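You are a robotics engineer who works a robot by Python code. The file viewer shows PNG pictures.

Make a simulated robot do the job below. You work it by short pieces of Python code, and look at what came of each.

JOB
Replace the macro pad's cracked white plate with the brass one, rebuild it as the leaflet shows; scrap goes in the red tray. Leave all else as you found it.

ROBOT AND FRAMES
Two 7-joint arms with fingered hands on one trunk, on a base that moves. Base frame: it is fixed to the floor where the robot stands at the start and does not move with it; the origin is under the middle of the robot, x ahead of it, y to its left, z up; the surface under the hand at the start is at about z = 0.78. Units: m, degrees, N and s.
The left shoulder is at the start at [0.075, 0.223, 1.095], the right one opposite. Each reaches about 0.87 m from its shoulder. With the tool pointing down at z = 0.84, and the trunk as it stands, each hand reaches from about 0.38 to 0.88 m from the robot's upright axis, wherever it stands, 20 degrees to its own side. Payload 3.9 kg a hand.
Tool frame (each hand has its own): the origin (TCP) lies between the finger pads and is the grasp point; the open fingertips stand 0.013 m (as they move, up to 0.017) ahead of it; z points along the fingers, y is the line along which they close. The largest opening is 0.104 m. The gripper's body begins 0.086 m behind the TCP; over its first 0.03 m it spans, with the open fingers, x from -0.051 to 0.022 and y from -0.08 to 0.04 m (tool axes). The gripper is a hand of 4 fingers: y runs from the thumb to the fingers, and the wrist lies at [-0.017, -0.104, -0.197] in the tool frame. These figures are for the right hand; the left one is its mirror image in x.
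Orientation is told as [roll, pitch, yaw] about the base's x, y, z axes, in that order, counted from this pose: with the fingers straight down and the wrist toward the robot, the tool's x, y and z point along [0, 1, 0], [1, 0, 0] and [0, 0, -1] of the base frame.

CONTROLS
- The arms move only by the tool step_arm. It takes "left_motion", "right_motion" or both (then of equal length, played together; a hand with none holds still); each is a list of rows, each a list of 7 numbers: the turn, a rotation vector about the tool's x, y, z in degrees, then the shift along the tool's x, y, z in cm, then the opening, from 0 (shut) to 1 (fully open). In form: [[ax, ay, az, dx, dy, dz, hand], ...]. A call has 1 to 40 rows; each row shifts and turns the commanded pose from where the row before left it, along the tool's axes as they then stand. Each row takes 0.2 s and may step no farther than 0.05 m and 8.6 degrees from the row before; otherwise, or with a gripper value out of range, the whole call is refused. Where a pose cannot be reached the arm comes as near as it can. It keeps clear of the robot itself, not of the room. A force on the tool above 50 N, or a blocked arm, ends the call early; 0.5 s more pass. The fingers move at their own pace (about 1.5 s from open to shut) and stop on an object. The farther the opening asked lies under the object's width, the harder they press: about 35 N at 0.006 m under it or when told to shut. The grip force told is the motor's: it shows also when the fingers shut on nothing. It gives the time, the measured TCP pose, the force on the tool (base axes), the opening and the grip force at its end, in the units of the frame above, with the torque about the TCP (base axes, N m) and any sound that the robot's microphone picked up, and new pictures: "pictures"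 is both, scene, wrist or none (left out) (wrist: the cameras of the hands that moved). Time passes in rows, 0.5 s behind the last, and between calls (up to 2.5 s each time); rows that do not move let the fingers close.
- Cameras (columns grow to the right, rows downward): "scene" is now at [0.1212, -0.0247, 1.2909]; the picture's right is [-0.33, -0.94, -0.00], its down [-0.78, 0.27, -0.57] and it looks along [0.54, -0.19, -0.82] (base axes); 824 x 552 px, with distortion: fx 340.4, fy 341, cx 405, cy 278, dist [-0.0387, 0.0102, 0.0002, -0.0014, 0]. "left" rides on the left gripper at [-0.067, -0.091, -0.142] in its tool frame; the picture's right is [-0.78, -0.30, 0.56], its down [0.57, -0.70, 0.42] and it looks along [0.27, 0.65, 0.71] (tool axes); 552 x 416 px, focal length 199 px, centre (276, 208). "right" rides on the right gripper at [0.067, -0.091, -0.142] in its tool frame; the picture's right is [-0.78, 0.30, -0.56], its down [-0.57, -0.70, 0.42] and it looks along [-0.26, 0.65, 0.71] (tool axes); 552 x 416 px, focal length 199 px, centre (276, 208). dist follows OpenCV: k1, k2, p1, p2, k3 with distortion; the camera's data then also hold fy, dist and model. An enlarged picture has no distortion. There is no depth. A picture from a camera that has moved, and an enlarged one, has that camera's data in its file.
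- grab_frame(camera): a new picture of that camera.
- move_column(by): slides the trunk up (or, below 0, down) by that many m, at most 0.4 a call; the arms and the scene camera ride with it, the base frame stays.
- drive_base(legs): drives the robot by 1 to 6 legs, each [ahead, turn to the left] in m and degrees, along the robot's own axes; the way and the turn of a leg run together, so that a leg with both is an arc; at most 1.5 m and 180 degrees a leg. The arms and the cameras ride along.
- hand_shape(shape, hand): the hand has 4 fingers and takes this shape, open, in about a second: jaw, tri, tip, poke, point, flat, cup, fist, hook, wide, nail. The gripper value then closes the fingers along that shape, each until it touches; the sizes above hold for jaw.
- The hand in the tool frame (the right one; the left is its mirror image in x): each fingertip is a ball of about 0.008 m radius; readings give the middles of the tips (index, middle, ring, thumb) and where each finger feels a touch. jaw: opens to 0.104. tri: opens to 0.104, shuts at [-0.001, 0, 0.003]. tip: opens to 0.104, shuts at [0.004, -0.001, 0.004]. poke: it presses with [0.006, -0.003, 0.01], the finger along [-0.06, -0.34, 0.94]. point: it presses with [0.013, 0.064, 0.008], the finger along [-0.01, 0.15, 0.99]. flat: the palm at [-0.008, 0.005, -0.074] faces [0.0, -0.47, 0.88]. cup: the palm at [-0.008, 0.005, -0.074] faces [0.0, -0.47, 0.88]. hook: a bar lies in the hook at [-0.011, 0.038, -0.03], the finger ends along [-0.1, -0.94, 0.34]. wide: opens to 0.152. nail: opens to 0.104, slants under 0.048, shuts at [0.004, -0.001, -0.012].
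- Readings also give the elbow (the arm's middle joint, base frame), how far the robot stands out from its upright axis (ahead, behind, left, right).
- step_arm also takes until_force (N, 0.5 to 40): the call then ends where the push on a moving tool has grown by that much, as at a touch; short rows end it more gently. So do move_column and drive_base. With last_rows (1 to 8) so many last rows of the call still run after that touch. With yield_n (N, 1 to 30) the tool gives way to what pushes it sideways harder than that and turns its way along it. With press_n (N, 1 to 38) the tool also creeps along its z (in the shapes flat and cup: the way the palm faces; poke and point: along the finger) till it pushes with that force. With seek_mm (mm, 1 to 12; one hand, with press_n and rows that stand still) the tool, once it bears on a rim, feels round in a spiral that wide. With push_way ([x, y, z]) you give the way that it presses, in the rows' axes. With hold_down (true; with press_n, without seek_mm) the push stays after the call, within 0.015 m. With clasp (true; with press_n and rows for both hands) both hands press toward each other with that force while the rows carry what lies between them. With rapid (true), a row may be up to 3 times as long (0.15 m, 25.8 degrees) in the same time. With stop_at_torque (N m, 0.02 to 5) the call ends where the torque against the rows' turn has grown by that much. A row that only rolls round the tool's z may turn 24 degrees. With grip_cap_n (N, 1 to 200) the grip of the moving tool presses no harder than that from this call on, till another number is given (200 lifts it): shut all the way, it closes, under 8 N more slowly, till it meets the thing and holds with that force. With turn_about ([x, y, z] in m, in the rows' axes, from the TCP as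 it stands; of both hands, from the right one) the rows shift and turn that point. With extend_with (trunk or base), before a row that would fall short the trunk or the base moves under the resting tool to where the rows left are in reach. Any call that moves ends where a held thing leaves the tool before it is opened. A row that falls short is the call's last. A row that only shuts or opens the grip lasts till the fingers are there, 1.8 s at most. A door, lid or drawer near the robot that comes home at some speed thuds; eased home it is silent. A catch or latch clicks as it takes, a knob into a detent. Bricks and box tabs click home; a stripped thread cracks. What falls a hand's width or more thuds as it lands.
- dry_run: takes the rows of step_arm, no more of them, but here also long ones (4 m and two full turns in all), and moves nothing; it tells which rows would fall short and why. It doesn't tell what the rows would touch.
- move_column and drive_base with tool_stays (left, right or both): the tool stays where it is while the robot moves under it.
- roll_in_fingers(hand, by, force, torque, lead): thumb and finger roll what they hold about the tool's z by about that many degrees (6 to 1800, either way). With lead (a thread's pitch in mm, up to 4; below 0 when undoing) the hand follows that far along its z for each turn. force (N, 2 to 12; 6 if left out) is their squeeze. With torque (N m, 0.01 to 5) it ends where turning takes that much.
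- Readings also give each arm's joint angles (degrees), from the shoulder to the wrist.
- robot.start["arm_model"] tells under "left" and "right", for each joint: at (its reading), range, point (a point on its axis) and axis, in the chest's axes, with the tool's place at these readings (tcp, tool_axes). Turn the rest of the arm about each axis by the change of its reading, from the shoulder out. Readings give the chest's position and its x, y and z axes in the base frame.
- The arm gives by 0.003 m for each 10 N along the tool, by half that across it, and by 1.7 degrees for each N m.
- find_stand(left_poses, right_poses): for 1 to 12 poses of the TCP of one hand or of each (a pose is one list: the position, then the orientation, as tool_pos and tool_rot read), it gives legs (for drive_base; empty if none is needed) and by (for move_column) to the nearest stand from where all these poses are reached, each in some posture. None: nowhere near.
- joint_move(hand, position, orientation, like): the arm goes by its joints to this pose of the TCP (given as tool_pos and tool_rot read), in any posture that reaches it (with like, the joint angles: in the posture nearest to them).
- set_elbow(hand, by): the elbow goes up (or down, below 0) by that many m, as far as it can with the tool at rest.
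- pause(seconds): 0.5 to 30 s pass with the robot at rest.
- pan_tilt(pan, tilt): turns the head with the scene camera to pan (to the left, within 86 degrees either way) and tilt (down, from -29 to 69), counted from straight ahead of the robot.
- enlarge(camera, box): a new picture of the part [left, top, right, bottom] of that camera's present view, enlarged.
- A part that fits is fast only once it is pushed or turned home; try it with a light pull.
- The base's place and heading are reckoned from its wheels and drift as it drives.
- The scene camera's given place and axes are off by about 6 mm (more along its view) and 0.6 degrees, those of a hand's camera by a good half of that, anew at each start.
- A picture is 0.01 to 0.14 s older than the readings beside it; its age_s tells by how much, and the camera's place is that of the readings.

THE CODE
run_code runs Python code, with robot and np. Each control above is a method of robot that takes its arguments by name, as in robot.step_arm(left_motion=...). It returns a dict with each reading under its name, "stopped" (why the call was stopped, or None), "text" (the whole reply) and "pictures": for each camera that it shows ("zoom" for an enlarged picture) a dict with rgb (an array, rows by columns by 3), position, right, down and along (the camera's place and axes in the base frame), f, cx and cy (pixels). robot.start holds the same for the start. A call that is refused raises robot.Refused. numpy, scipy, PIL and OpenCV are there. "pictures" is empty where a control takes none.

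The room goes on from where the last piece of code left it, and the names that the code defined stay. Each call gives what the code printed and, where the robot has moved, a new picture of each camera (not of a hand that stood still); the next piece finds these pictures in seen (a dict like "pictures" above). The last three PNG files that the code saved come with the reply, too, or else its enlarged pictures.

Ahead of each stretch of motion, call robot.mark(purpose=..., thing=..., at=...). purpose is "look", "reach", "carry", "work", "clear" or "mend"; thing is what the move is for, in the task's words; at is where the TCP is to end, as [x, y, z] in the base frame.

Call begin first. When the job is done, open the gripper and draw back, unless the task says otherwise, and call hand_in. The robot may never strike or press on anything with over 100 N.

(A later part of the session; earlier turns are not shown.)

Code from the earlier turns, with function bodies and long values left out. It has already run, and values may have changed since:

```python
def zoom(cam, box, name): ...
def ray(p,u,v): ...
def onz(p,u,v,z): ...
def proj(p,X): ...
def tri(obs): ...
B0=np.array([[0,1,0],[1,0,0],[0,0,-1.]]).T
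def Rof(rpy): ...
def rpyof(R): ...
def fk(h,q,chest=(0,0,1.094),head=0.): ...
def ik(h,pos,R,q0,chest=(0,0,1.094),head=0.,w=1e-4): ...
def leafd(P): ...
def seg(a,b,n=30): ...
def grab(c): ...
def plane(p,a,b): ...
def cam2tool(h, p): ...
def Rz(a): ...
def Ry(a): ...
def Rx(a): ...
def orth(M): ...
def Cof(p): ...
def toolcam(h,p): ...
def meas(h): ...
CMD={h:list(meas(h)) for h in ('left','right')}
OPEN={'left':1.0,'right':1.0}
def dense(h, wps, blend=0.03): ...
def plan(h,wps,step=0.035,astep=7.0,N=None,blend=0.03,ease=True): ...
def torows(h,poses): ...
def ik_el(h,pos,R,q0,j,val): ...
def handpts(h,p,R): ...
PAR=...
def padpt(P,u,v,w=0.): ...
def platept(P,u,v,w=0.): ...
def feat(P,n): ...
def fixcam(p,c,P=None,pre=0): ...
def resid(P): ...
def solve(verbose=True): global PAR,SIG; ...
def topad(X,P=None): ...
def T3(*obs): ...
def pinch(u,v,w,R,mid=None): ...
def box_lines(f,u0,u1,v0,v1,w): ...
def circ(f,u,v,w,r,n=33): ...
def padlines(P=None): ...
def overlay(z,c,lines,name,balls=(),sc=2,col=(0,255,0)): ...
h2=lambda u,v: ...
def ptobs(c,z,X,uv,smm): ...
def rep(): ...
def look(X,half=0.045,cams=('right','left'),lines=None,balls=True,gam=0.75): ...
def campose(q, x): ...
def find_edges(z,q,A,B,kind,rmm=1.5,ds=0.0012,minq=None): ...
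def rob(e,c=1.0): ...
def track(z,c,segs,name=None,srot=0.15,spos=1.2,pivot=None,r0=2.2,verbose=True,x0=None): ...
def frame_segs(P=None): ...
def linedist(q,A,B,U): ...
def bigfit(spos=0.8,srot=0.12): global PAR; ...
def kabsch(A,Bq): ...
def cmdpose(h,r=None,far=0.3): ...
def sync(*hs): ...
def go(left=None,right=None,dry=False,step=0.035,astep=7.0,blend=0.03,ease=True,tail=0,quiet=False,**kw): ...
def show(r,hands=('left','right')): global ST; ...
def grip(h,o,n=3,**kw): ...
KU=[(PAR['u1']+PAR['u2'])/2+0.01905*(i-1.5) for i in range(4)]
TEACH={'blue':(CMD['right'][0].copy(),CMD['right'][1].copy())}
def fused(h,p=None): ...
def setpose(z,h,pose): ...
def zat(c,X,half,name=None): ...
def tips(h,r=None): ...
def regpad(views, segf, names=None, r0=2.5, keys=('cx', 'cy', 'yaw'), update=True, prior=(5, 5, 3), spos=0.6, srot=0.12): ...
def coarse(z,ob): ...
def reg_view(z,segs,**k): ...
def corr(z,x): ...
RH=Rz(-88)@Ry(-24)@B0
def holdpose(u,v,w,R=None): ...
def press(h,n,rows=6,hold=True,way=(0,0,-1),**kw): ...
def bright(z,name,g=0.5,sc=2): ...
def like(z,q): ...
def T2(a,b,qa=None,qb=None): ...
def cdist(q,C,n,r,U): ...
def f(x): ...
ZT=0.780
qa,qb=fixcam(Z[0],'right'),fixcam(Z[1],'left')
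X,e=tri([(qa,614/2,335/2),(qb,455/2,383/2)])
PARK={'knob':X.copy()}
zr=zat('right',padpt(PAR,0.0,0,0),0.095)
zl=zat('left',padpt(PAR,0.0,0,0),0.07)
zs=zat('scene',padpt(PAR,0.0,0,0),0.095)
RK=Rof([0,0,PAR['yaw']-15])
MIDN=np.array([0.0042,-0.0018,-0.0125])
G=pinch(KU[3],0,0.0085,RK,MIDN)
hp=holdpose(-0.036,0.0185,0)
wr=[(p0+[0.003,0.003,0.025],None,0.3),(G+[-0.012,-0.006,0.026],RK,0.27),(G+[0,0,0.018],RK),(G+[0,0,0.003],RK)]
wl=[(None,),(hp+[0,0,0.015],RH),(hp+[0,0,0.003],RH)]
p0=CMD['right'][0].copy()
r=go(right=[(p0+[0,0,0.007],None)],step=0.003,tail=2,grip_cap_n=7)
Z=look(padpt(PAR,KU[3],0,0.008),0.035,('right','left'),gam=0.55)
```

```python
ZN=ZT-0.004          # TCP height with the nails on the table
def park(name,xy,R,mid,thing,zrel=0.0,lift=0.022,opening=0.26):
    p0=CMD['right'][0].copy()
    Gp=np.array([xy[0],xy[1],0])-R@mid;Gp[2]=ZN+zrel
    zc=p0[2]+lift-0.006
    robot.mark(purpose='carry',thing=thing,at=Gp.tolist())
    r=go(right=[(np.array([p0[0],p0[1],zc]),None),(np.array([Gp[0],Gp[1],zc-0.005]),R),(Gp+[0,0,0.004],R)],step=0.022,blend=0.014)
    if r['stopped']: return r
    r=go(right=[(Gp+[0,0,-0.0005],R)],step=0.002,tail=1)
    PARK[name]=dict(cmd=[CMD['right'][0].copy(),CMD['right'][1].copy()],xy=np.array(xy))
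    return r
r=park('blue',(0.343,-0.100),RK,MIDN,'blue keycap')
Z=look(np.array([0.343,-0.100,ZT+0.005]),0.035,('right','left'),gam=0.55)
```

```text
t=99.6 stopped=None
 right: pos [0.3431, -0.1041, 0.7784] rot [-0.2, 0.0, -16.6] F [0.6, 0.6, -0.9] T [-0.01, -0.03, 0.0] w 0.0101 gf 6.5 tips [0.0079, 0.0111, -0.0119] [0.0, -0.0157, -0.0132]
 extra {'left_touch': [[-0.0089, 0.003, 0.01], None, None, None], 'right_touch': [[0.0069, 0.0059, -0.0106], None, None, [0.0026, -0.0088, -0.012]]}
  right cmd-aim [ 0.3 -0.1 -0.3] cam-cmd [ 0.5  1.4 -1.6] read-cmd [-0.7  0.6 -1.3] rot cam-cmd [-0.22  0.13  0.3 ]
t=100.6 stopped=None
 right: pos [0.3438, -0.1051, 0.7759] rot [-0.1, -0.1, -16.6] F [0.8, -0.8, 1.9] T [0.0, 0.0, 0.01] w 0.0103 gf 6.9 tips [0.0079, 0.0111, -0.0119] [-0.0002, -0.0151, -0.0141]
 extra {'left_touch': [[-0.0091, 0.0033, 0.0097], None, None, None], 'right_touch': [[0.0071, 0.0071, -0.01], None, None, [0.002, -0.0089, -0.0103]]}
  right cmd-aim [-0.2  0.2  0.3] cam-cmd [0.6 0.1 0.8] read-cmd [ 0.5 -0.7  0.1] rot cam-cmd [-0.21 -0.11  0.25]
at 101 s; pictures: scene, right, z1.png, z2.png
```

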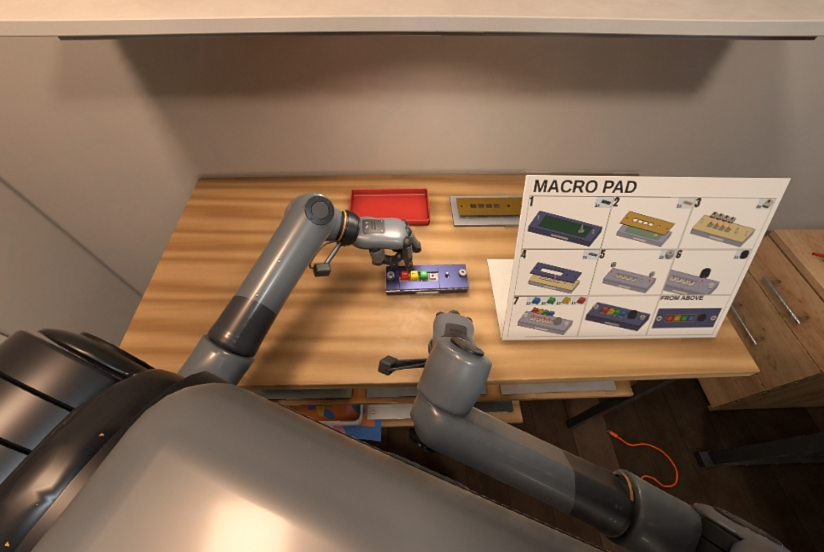

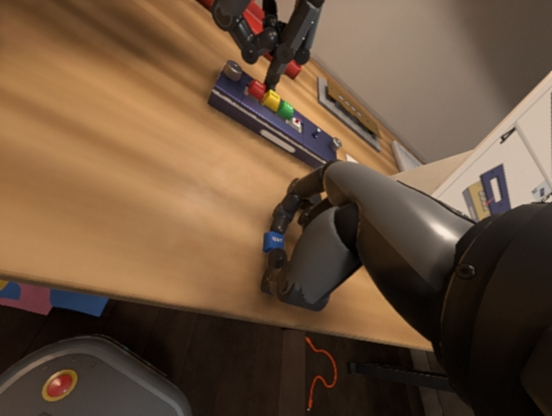

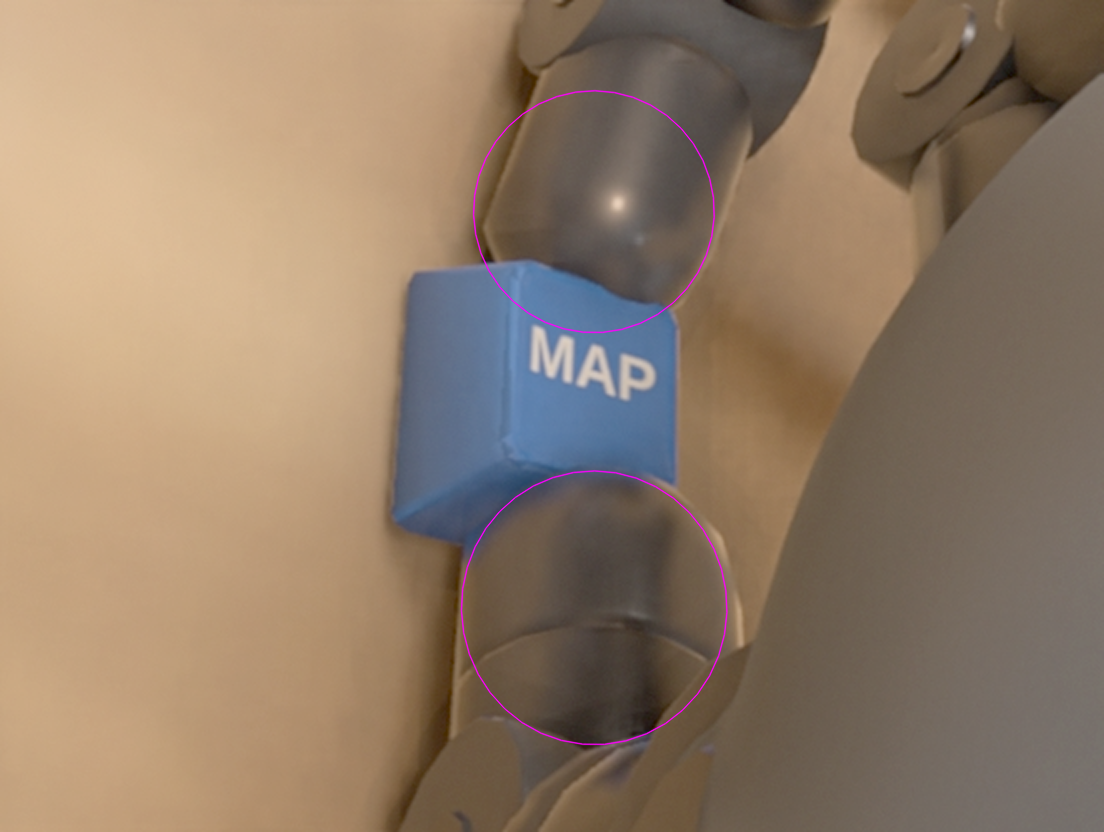

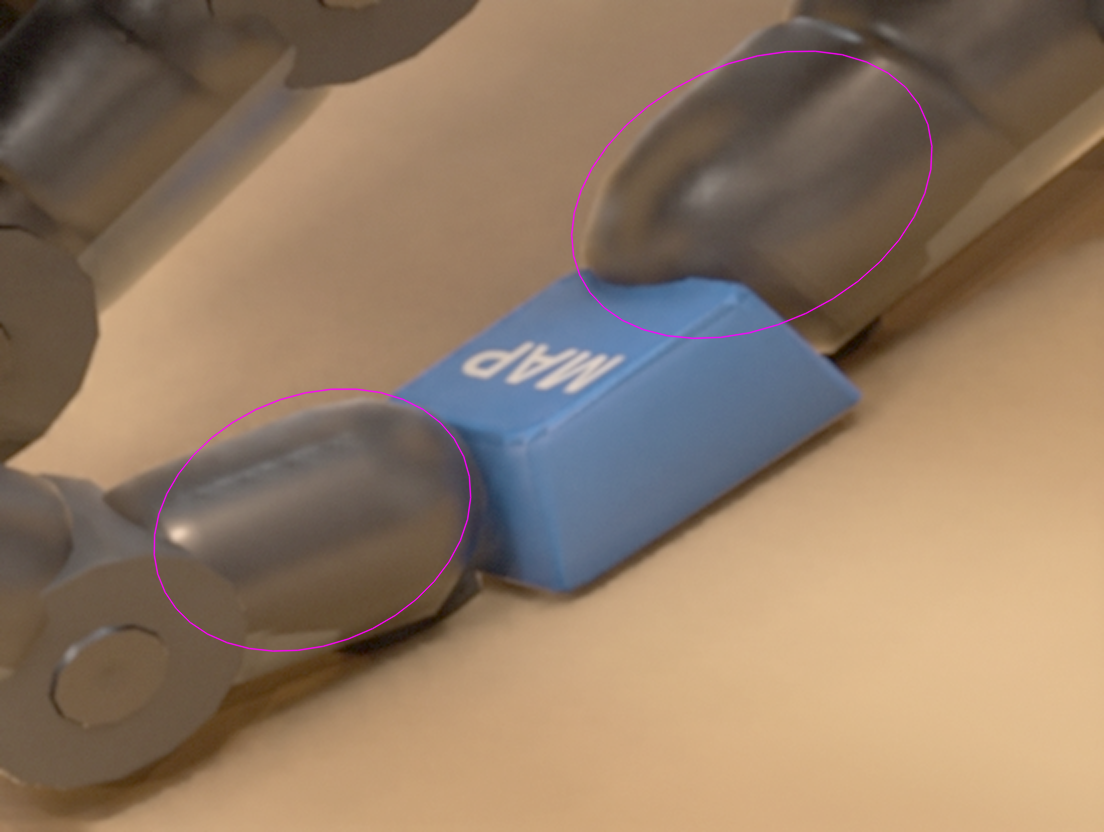

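```python
zs=zat('scene',padpt(PAR,0.0,0,0),0.095);zsw=zat('scene',padpt(PAR,KU[3],0,0),0.035,'z3.png')
P,qs=regpad([(zs,(0,1,2,3,4,6,7,8,10))],frame_segs,update=False)
def release_to(G,R,thing,opening=0.27,zc=None,final=0.003,left=None):
    robot.mark(purpose='clear',thing=thing[0],at=(CMD['right'][0]+[0,0,0.02]).tolist())
    r=robot.step_arm(right_motion=[[0,0,0,0,0,0,opening]]);OPEN['right']=opening;show(r,('right',))
    p0=CMD['right'][0].copy();zc=zc or G[2]+0.02
    robot.mark(purpose='reach',thing=thing[1],at=G.tolist())
    wr=[(np.array([p0[0],p0[1],zc-0.004]),None),(np.array([G[0],G[1],zc+0.002]),R),(G+[0,0,final],R)]
    kw=dict(left=left) if left else {}
    d=go(right=wr,dry=True,step=0.022,blend=0.016,**kw)
    if 'every row' not in d['text']: print(d['text']);return None
    return go(right=wr,step=0.022,blend=0.016,**kw)
G=pinch(KU[2],0,0.0085,RK,MIDN)+[0.0005,-0.0005,0]
r=release_to(G,RK,('blue keycap','green keycap'))
print(topad(tips('right')[0]),topad(tips('right')[3]),topad(tips('left')[0]))
Z=look(padpt(PAR,KU[2],0,0.006),0.05,('right','left'),padlines(),gam=0.6)
```

```text
scene [ 0.   -0.    0.28 -0.01  0.   -0.  ] 0(89):-0.02 1(123):-0.05 2(35):0.07 3(42):-0.04 4(14):-0.04 6(14):0.02 7(14):-0.03 8(55):0.07 10(138):0.02
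 fit {'cx': np.float64(494.74), 'cy': np.float64(-93.8), 'yaw': np.float64(-1.84)} change [-0.27  0.24  0.04]
t=102.1 stopped=None
 right: pos [0.3438, -0.1052, 0.7756] rot [-0.1, -0.1, -16.9] F [-0.4, -1.2, 3.3] T [0.04, 0.01, -0.01] w 0.0333 gf 7.0 tips [0.0085, 0.0221, -0.0116] [0.0009, -0.0244, -0.013]
 extra {'left_mean force': [0.29, 2.99, 8.4], 'left_touch': [[-0.0085, 0.0031, 0.0105], None, None, None], 'right_mean force': [0.09, -0.03, 2.45], 'right_touch': [[0.0118, 0.0191, -0.0053], None, None, [0.0033, -0.0218, -0.0045]]}
11 every row is in reach
t=103.0 stopped=stopped in row 3 (right hand): the held thing left the tool; the commanded pose is now the measured one
 right: pos [0.3457, -0.1058, 0.7824] rot [-0.1, 0.1, -17.0] F [-0.3, -0.5, 0.9] T [0.02, -0.01, -0.03] w 0.0281 gf 0.0 tips [0.0086, 0.0201, -0.0114] [0.0014, -0.0231, -0.0127]
 extra {'left_touch': [[-0.0067, 0.0007, 0.0095], None, None, None], 'stopped in row 3 (right hand)': 'the held thing left the tool; the commanded pose is now the measured one'}
  right cmd-aim [-152.3  -11.9  -20.3] cam-cmd [ 0.5 -1.   0.6] read-cmd [ 1.7 -1.2 -0.2] rot cam-cmd [-0.07  0.08  0.03]
[  13.1047 -128.1221   -9.8998] [   8.7658 -171.7009   -8.5448] [-33.5882  21.7918   7.5322]
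at 103 s; pictures: scene, right, z3.png, z1.png, z2.png
```

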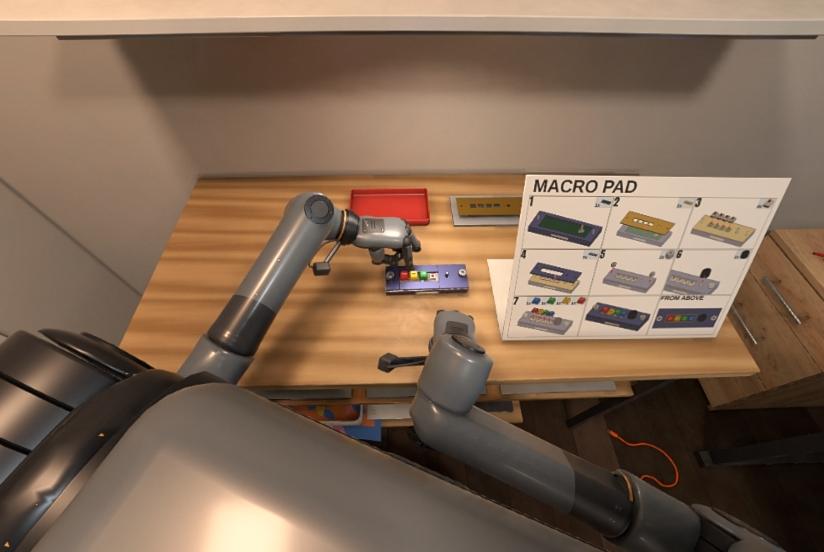

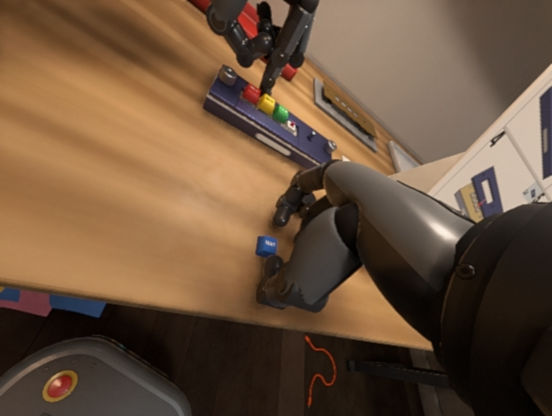

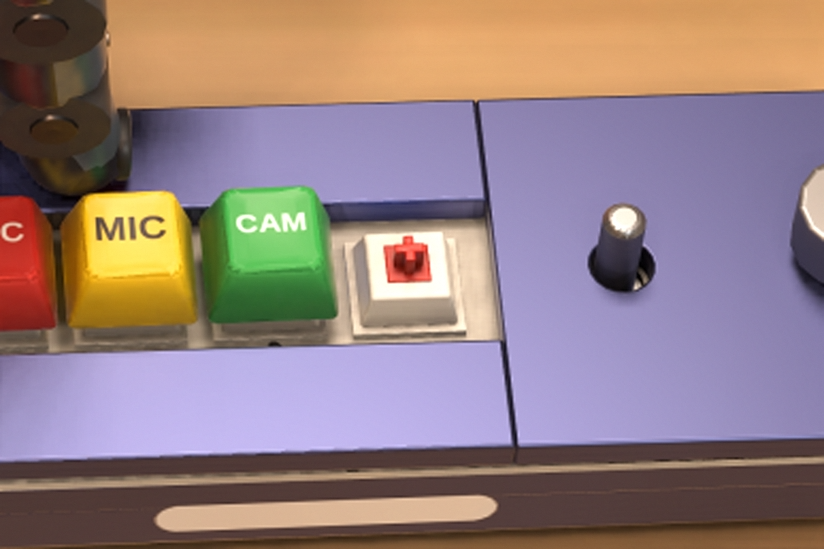

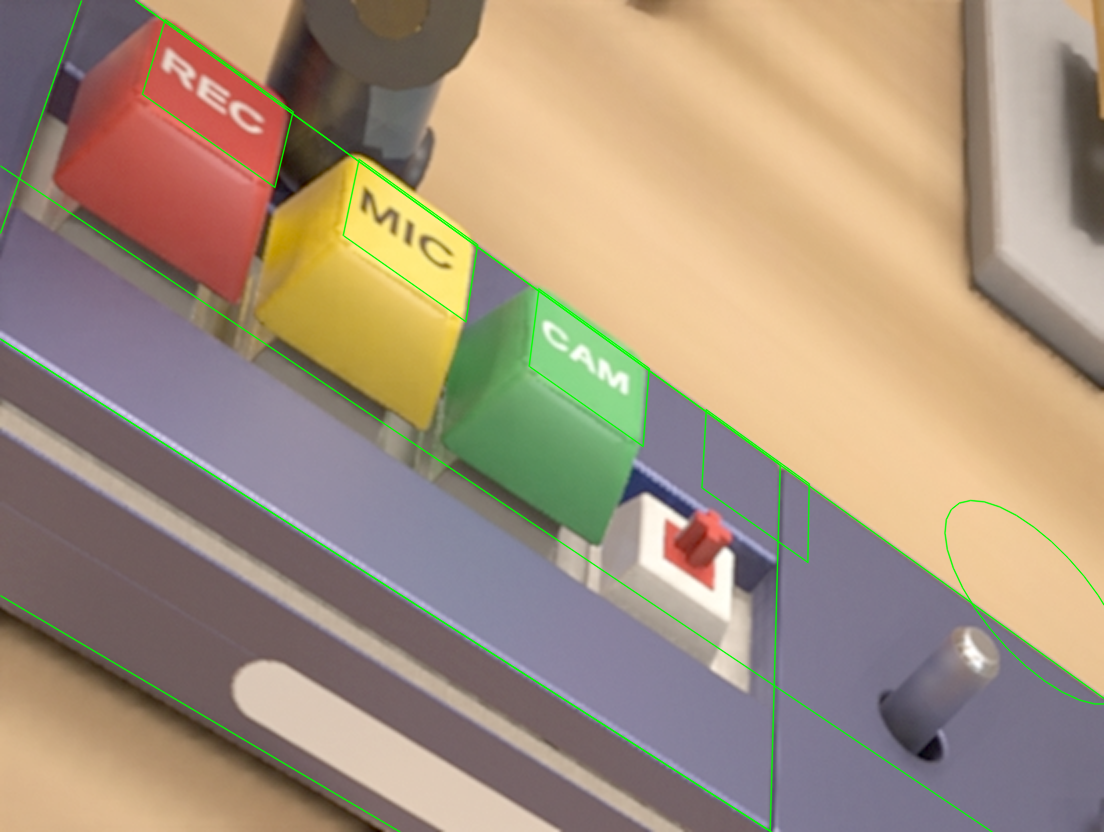

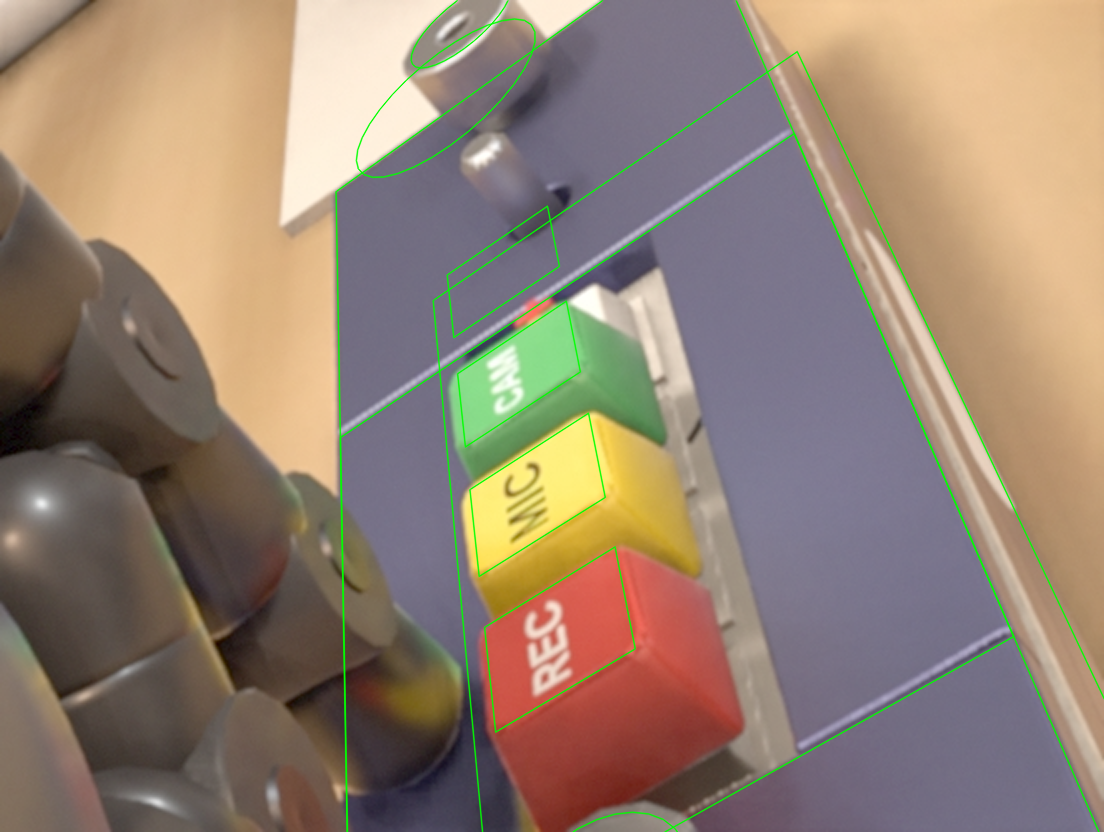

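```python
def reach(G,R,thing,zc=None,final=0.003,left=None,opening=None):
    p0=CMD['right'][0].copy();zc=zc or G[2]+0.02
    robot.mark(purpose='reach',thing=thing,at=G.tolist())
    wr=[(np.array([p0[0],p0[1],zc-0.004]),None,opening),(np.array([G[0],G[1],zc+0.002]),R),(G+[0,0,final],R)]
    kw=dict(left=left) if left else {}
    d=go(right=wr,dry=True,step=0.022,blend=0.016,**kw)
    if 'every row' not in d['text']: print(d['text']);return None
    return go(right=wr,step=0.022,blend=0.016,**kw)
r=reach(G,RK,'green keycap')
print(topad(tips('right')[0]),topad(tips('right')[3]),topad(tips('left')[0]),r['left_wrist_force'])
Z=look(padpt(PAR,KU[2],0,0.006),0.05,('right','left'),padlines(),gam=0.6)
```

```text
11 every row is in reach
t=106.4 stopped=None
 right: pos [0.4978, -0.0928, 0.8013] rot [-0.1, 0.1, -17.0] F [0.3, -0.3, -0.2] T [0.01, 0.02, 0.03] w 0.0281 gf 0.0 tips [0.0086, 0.0201, -0.0114] [0.0014, -0.0231, -0.0127]
 extra {'left_touch': [[-0.0079, 0.0003, 0.0093], None, None, None]}
  right cmd-aim [ 0.2 -0.2  0. ] cam-cmd [ 0.6  2.  -0.4] read-cmd [ 1.4  0.1 -1.6] rot cam-cmd [-0.08  0.05 -0.27]
[-4.6753 23.7134  9.6525] [ -9.0234 -19.8648  10.9977] [-33.0013  19.9899   6.4231] [1.5, -0.4, 2.6]
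at 106 s; pictures: scene, right, z1.png, z2.png
```

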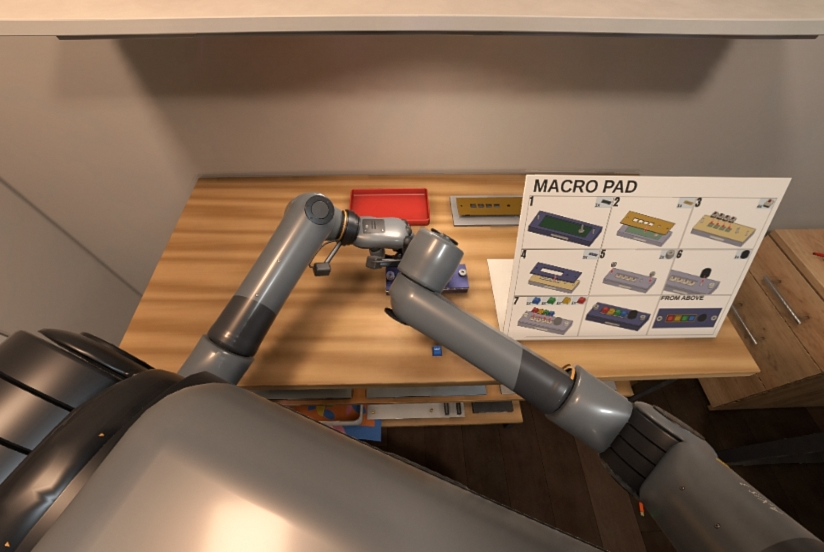

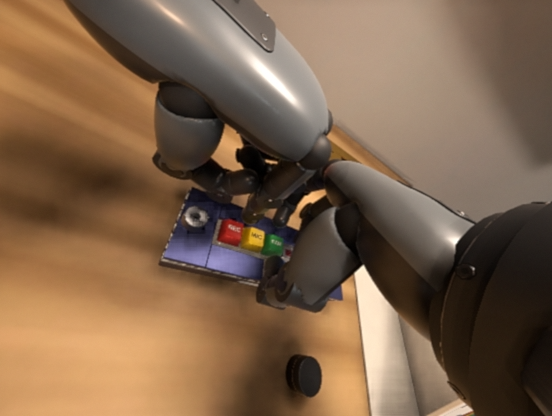

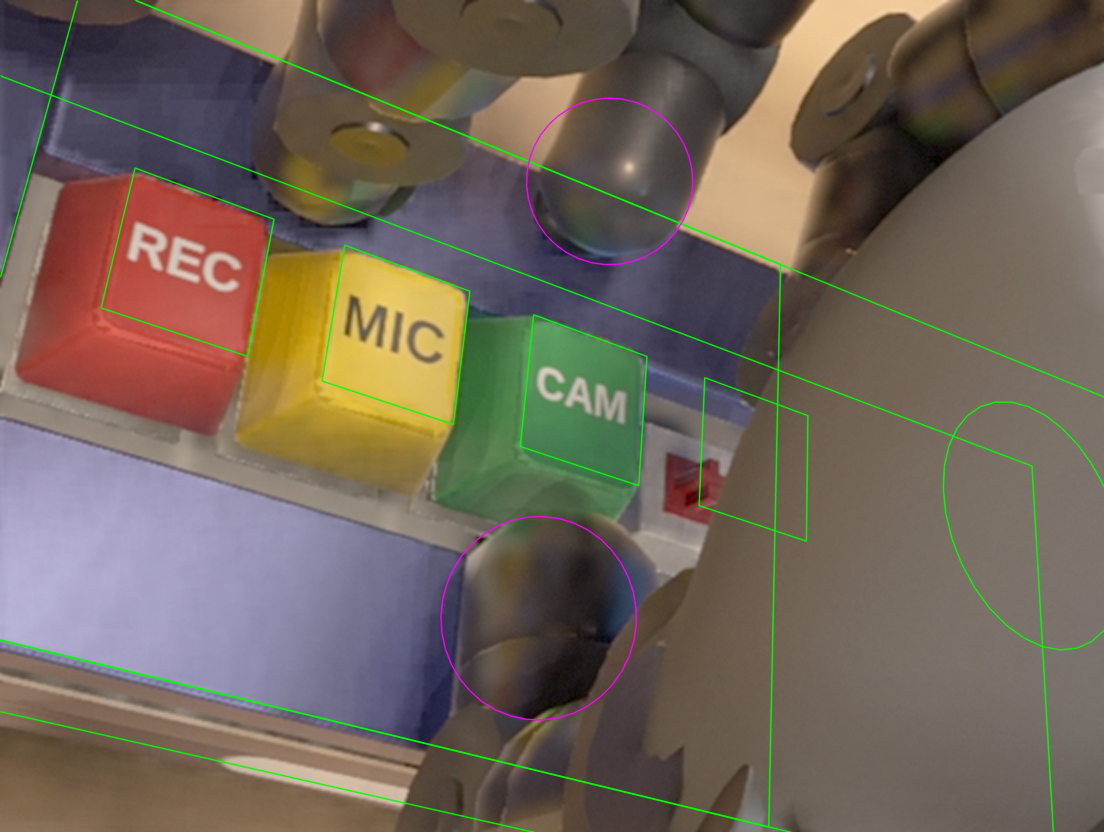

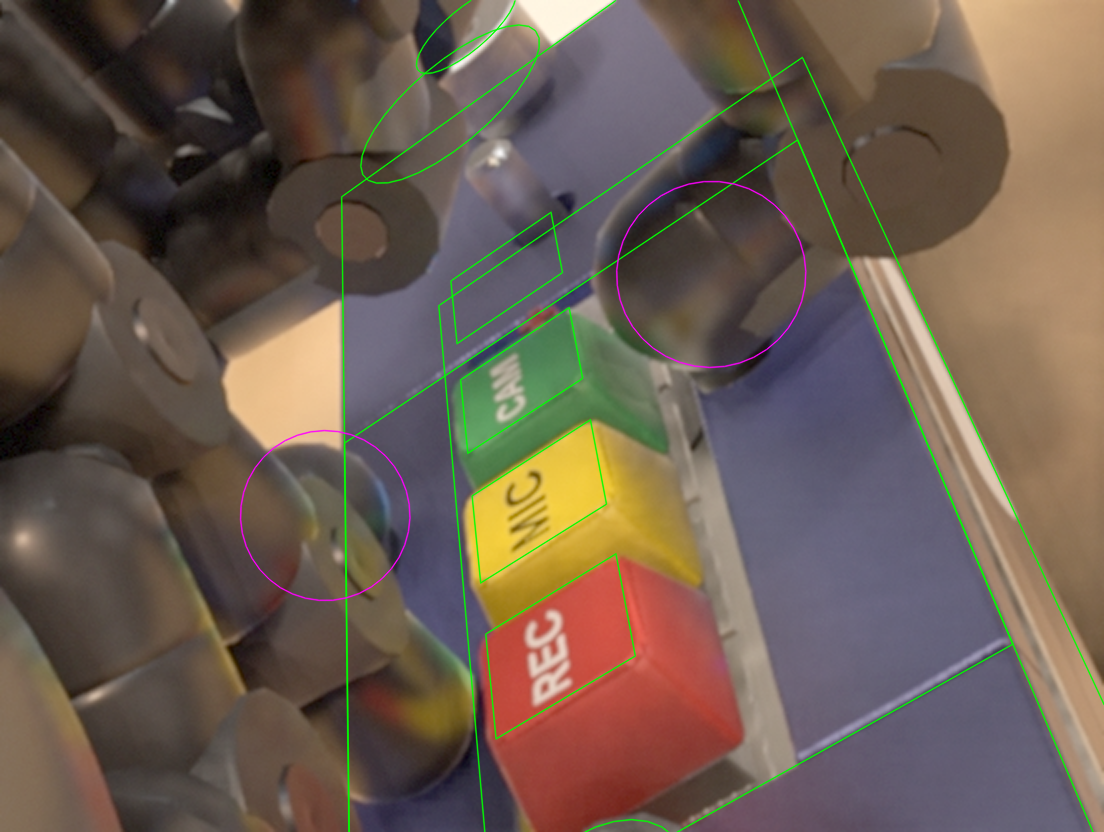

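```python
def pull_cap(name,G,R,left=None,up=0.007):
    robot.mark(purpose='work',thing=name+' keycap',at=G.tolist())
    kw=dict(left=left) if left else {}
    r=go(right=[(G+[0,0,0.0003],R)],step=0.003,**kw)
    r=press('right',3,2,hold=False)
    r=grip('right',0.0,5,grip_cap_n=5,press_n=3);sync('right')
    print(topad(tips('right')[0]),topad(tips('right')[3]),r['left_wrist_force'])
    p0=CMD['right'][0].copy()
    r=go(right=[(p0+[0,0,up],None)],step=0.003,tail=1,grip_cap_n=7)
    print('HEARD',r.get('heard'),r['left_wrist_force'])
    return r
sync('left')
r=pull_cap('green',G+[-0.001,0,0],RK,left=[(np.array([*CMD['left'][0][:2],hp[2]-0.0042]),None)])
Z=look(padpt(PAR,KU[2],0,0.008),0.035,('right','left'),gam=0.55)
```

```text
t=107.7 stopped=None
 left: pos [0.5229, -0.0572, 0.8132] rot [-0.1, -24.1, -87.8] F [0.5, 0.8, 7.0] T [-0.03, 0.06, 0.03] w 0.0002 gf 0.1 tips [-0.0067, 0.0027, 0.0044] [-0.0057, -0.0028, -0.0403]
 right: pos [0.4955, -0.0916, 0.8003] rot [-0.1, 0.0, -17.0] F [0.9, 0.1, 2.6] T [0.02, -0.05, 0.02] w 0.028 gf 0.0 tips [0.0086, 0.0201, -0.0114] [0.0014, -0.0231, -0.0127]
 extra {'left_touch': [[-0.0077, 0.002, 0.0095], None, None, None], 'right_touch': [[0.012, 0.0174, -0.0042], None, None, None]}
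  left cmd-aim [-0.1  0.  -0.3] cam-cmd [ 1.1 -1.5  2.2] read-cmd [ 0.6 -0.6  4.2] rot cam-cmd [ 0.01  0.02 -0.  ]
  right cmd-aim [ 0.1  0.2 -0.1] cam-cmd [-0.3 -1.6  1.5] read-cmd [0.2 1.  0.2] rot cam-cmd [-0.16 -0.06 -0.24]
t=108.5 stopped=None
 right: pos [0.4952, -0.0915, 0.8001] rot [-0.1, -0.1, -17.1] F [0.6, -1.2, 3.3] T [0.04, -0.08, -0.05] w 0.0288 gf 0.1 tips [0.0086, 0.0201, -0.0114] [0.0014, -0.0231, -0.0127]
 extra {'left_mean force': [0.96, 0.26, 6.57], 'left_touch': [[-0.0076, 0.0023, 0.0099], None, None, None], 'right_mean force': [0.46, -0.39, 2.72], 'right_touch': [[0.0118, 0.0163, -0.0047], None, None, None]}
t=110.0 stopped=None
 right: pos [0.4962, -0.092, 0.7996] rot [0.0, 0.0, -17.1] F [-0.5, -1.4, 2.5] T [0.1, 0.0, -0.03] w 0.0134 gf 5.4 tips [0.0081, 0.0107, -0.0137] [0.0013, -0.0175, -0.0137]
 extra {'left_mean force': [0.6, 0.48, 6.32], 'left_touch': [[-0.0089, 0.0021, 0.0107], [0.0112, 0.0414, -0.0258], None, None], 'right_mean force': [0.92, -0.85, 2.84], 'right_touch': [[0.0074, 0.004, -0.0111], None, None, [0.003, -0.0106, -0.0107]]}
[-6.9526 13.2179  9.3908] [ -7.8018 -15.7779   9.3959] [0.2, 1.7, 5.6]
t=111.2 stopped=None
 right: pos [0.4967, -0.0934, 0.8069] rot [-0.1, 0.0, -17.1] F [-0.1, -1.2, -0.8] T [0.0, 0.04, 0.0] w 0.0098 gf 6.7 tips [0.0076, 0.0108, -0.0122] [-0.001, -0.0158, -0.0133]
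 extra {'left_touch': [[-0.0078, 0.0017, 0.0099], [0.0113, 0.041, -0.0258], None, None], 'right_touch': [[0.0062, 0.005, -0.0111], None, None, [0.0016, -0.0111, -0.0128]], 'heard': 'pop'}
  right cmd-aim [-0.5  0.5 -0.3] cam-cmd [ 0.6 -0.4  1. ] read-cmd [ 0.9 -0.9  1.9] rot cam-cmd [-0.03 -0.02 -0.28]
HEARD pop [-0.8, 1.0, 6.8]
at 111 s; pictures: scene, right, z1.png, z2.png
```

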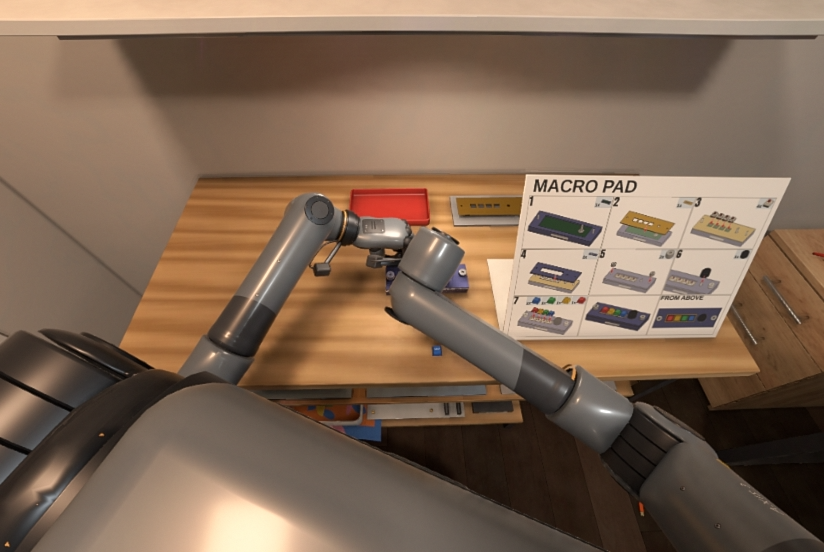

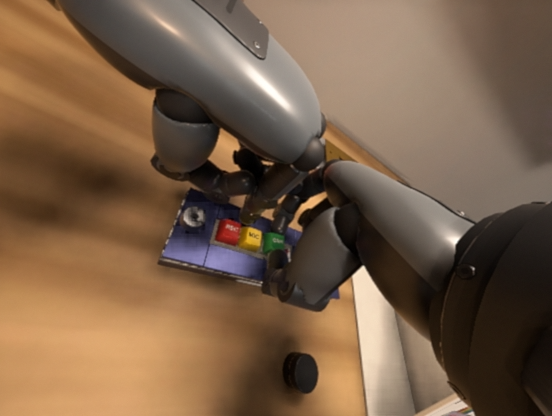

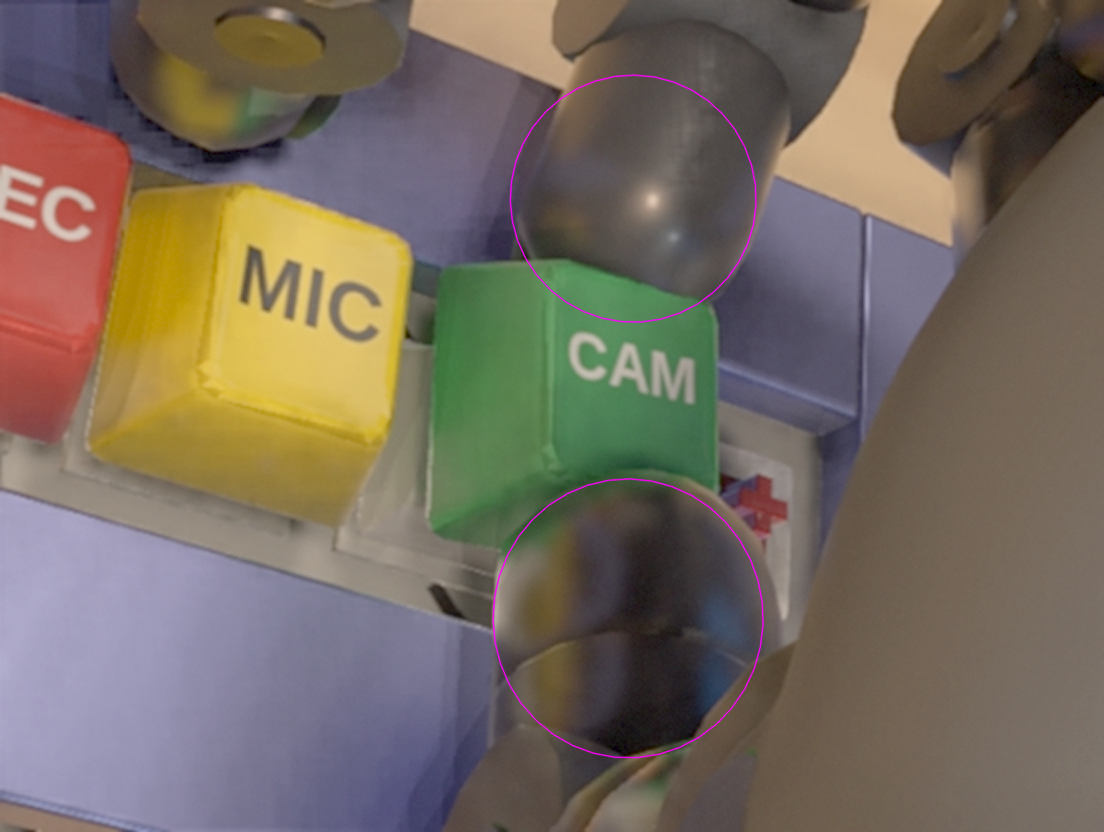

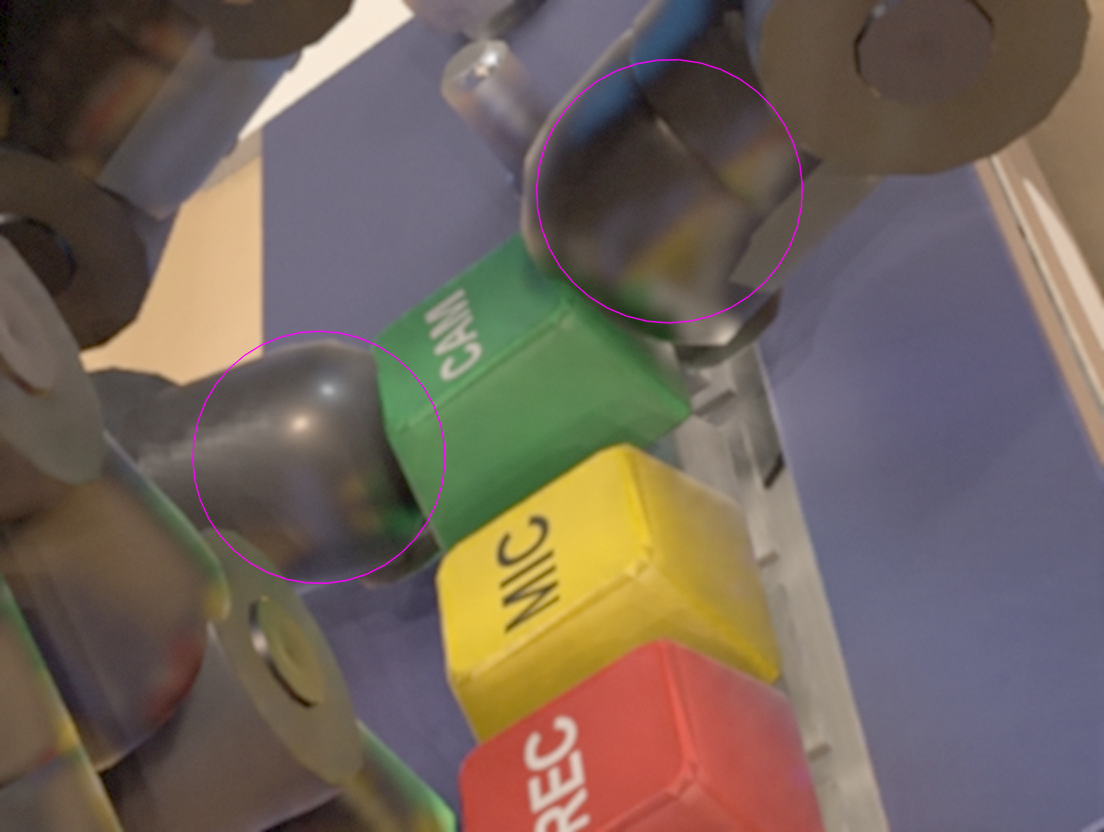

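```python
def park(name,xy,R,mid,thing,zrel=0.0,lift=0.016,left=None,side=(0,0)):
    p0=CMD['right'][0].copy()
    Gp=np.array([xy[0],xy[1],0])-R@mid;Gp[2]=ZN+zrel
    zc=p0[2]+lift
    robot.mark(purpose='carry',thing=thing,at=Gp.tolist())
    kw=dict(left=left) if left else {}
    r=go(right=[(np.array([p0[0]+side[0],p0[1]+side[1],zc]),None),(np.array([Gp[0],Gp[1],zc-0.005]),R),(Gp+[0,0,0.004],R)],step=0.022,blend=0.014,**kw)
    if r['stopped']: return r
    r=go(right=[(Gp+[0,0,0.0003],R)],step=0.003)
    PARK[name]=dict(cmd=[CMD['right'][0].copy(),CMD['right'][1].copy()],xy=np.array(xy))
    return r
def letgo(thing,opening=0.25,up=0.012):
    robot.mark(purpose='clear',thing=thing,at=(CMD['right'][0]+[0,0,up]).tolist())
    r=robot.step_arm(right_motion=[[0,0,0,0,0,0,opening]]);OPEN['right']=opening;show(r,('right',));return r
RH2=Rz(-88)@Ry(-32)@B0
hp2=holdpose(-0.077,0.019,0,RH2)
pl=CMD['left'][0].copy()
wl=[(pl+[0,0.0,0.014],None),(hp2+[0,0,0.012],RH2),(hp2+[0,0,0.003],RH2)]
r=park('green',(0.343,-0.071),RK,MIDN,'green keycap',left=wl,side=(0,-0.003))
if not r['stopped']:
    r=letgo('green keycap')
    RK=Rof([0,0,PAR['yaw']-19])
    G=pinch(KU[1],0,0.0085,RK,MIDN)+[-0.0003,-0.0005,0]
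    r=reach(G,RK,'yellow keycap',opening=0.27)
print(topad(tips('right')[0]),topad(tips('right')[3]),topad(tips('left')[0]),r['left_wrist_force'])
Z=look(padpt(PAR,KU[0],0,0.006),0.055,('right','left'),padlines(),gam=0.6)
```

```text
t=113.9 stopped=None
 left: pos [0.5236, -0.0168, 0.8162] rot [-0.1, -31.9, -87.8] F [0.0, 0.0, -0.5] T [-0.01, -0.03, -0.01] w 0.0002 gf 0.0 tips [-0.0071, 0.0002, 0.0028] [-0.0057, -0.0028, -0.0403]
 right: pos [0.3435, -0.0752, 0.7809] rot [-0.1, 0.0, -17.1] F [-0.9, -0.1, 0.1] T [0.01, 0.0, 0.02] w 0.0097 gf 7.0 tips [0.0076, 0.0108, -0.0122] [-0.0004, -0.0157, -0.0122]
 extra {'right_touch': [[0.006, 0.0049, -0.0104], None, None, [0.0018, -0.0098, -0.0119]]}
  left cmd-aim [ 0.  -0.1  0.8] cam-cmd [ 1.1 -1.1 -1. ] read-cmd [ 0.3 -0.  -1. ] rot cam-cmd [0.05 0.19 0.26]
  right cmd-aim [0.3 0.1 0.3] cam-cmd [ 0.5  0.2 -0. ] read-cmd [-0.3  0.3  0.6] rot cam-cmd [-0.31  0.07 -0.17]
t=114.6 stopped=None
 right: pos [0.3432, -0.0753, 0.7768] rot [-0.1, 0.0, -17.0] F [0.8, -0.2, -0.4] T [0.01, 0.0, -0.04] w 0.0096 gf 6.8 tips [0.0076, 0.0108, -0.0122] [0.0013, -0.0164, -0.0139]
 extra {'right_touch': [[0.0065, 0.0047, -0.0116], None, None, [0.0032, -0.0097, -0.0113]]}
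  right cmd-aim [-0.1 -0.1 -0.1] cam-cmd [ 0.1 -0.   1.3] read-cmd [-0.2  0.4  0.6] rot cam-cmd [-0.16  0.01 -0.22]
t=116.1 stopped=None
 right: pos [0.3432, -0.0753, 0.7768] rot [-0.1, 0.0, -17.1] F [0.0, 0.2, -0.4] T [-0.01, -0.03, 0.0] w 0.0261 gf 0.1 tips [0.0086, 0.0195, -0.012] [0.0013, -0.0217, -0.0122]
 extra {'left_mean force': [0.02, 0.08, 0.05], 'right_mean force': [-0.02, 0.2, 0.01]}
11 every row is in reach
t=118.6 stopped=None
 right: pos [0.4963, -0.0741, 0.804] rot [-0.3, -0.1, -20.7] F [-0.2, -0.1, 0.3] T [0.01, -0.03, -0.02] w 0.0276 gf 0.0 tips [0.0093, 0.0208, -0.0113] [0.0013, -0.0217, -0.0122]
  right cmd-aim [ 0.2 -0.2  0.1] cam-cmd [ 0.3 -0.4  0.8] read-cmd [ 0.4 -0.2  1. ] rot cam-cmd [-0.21  0.1   0.36]
[-22.1612  23.1628  10.9383] [-28.2938 -19.6469  11.8234] [-75.9318  19.1859  10.4529] [-0.7, 0.7, -0.5]
at 119 s; pictures: scene, right, left, z1.png, z2.png
```

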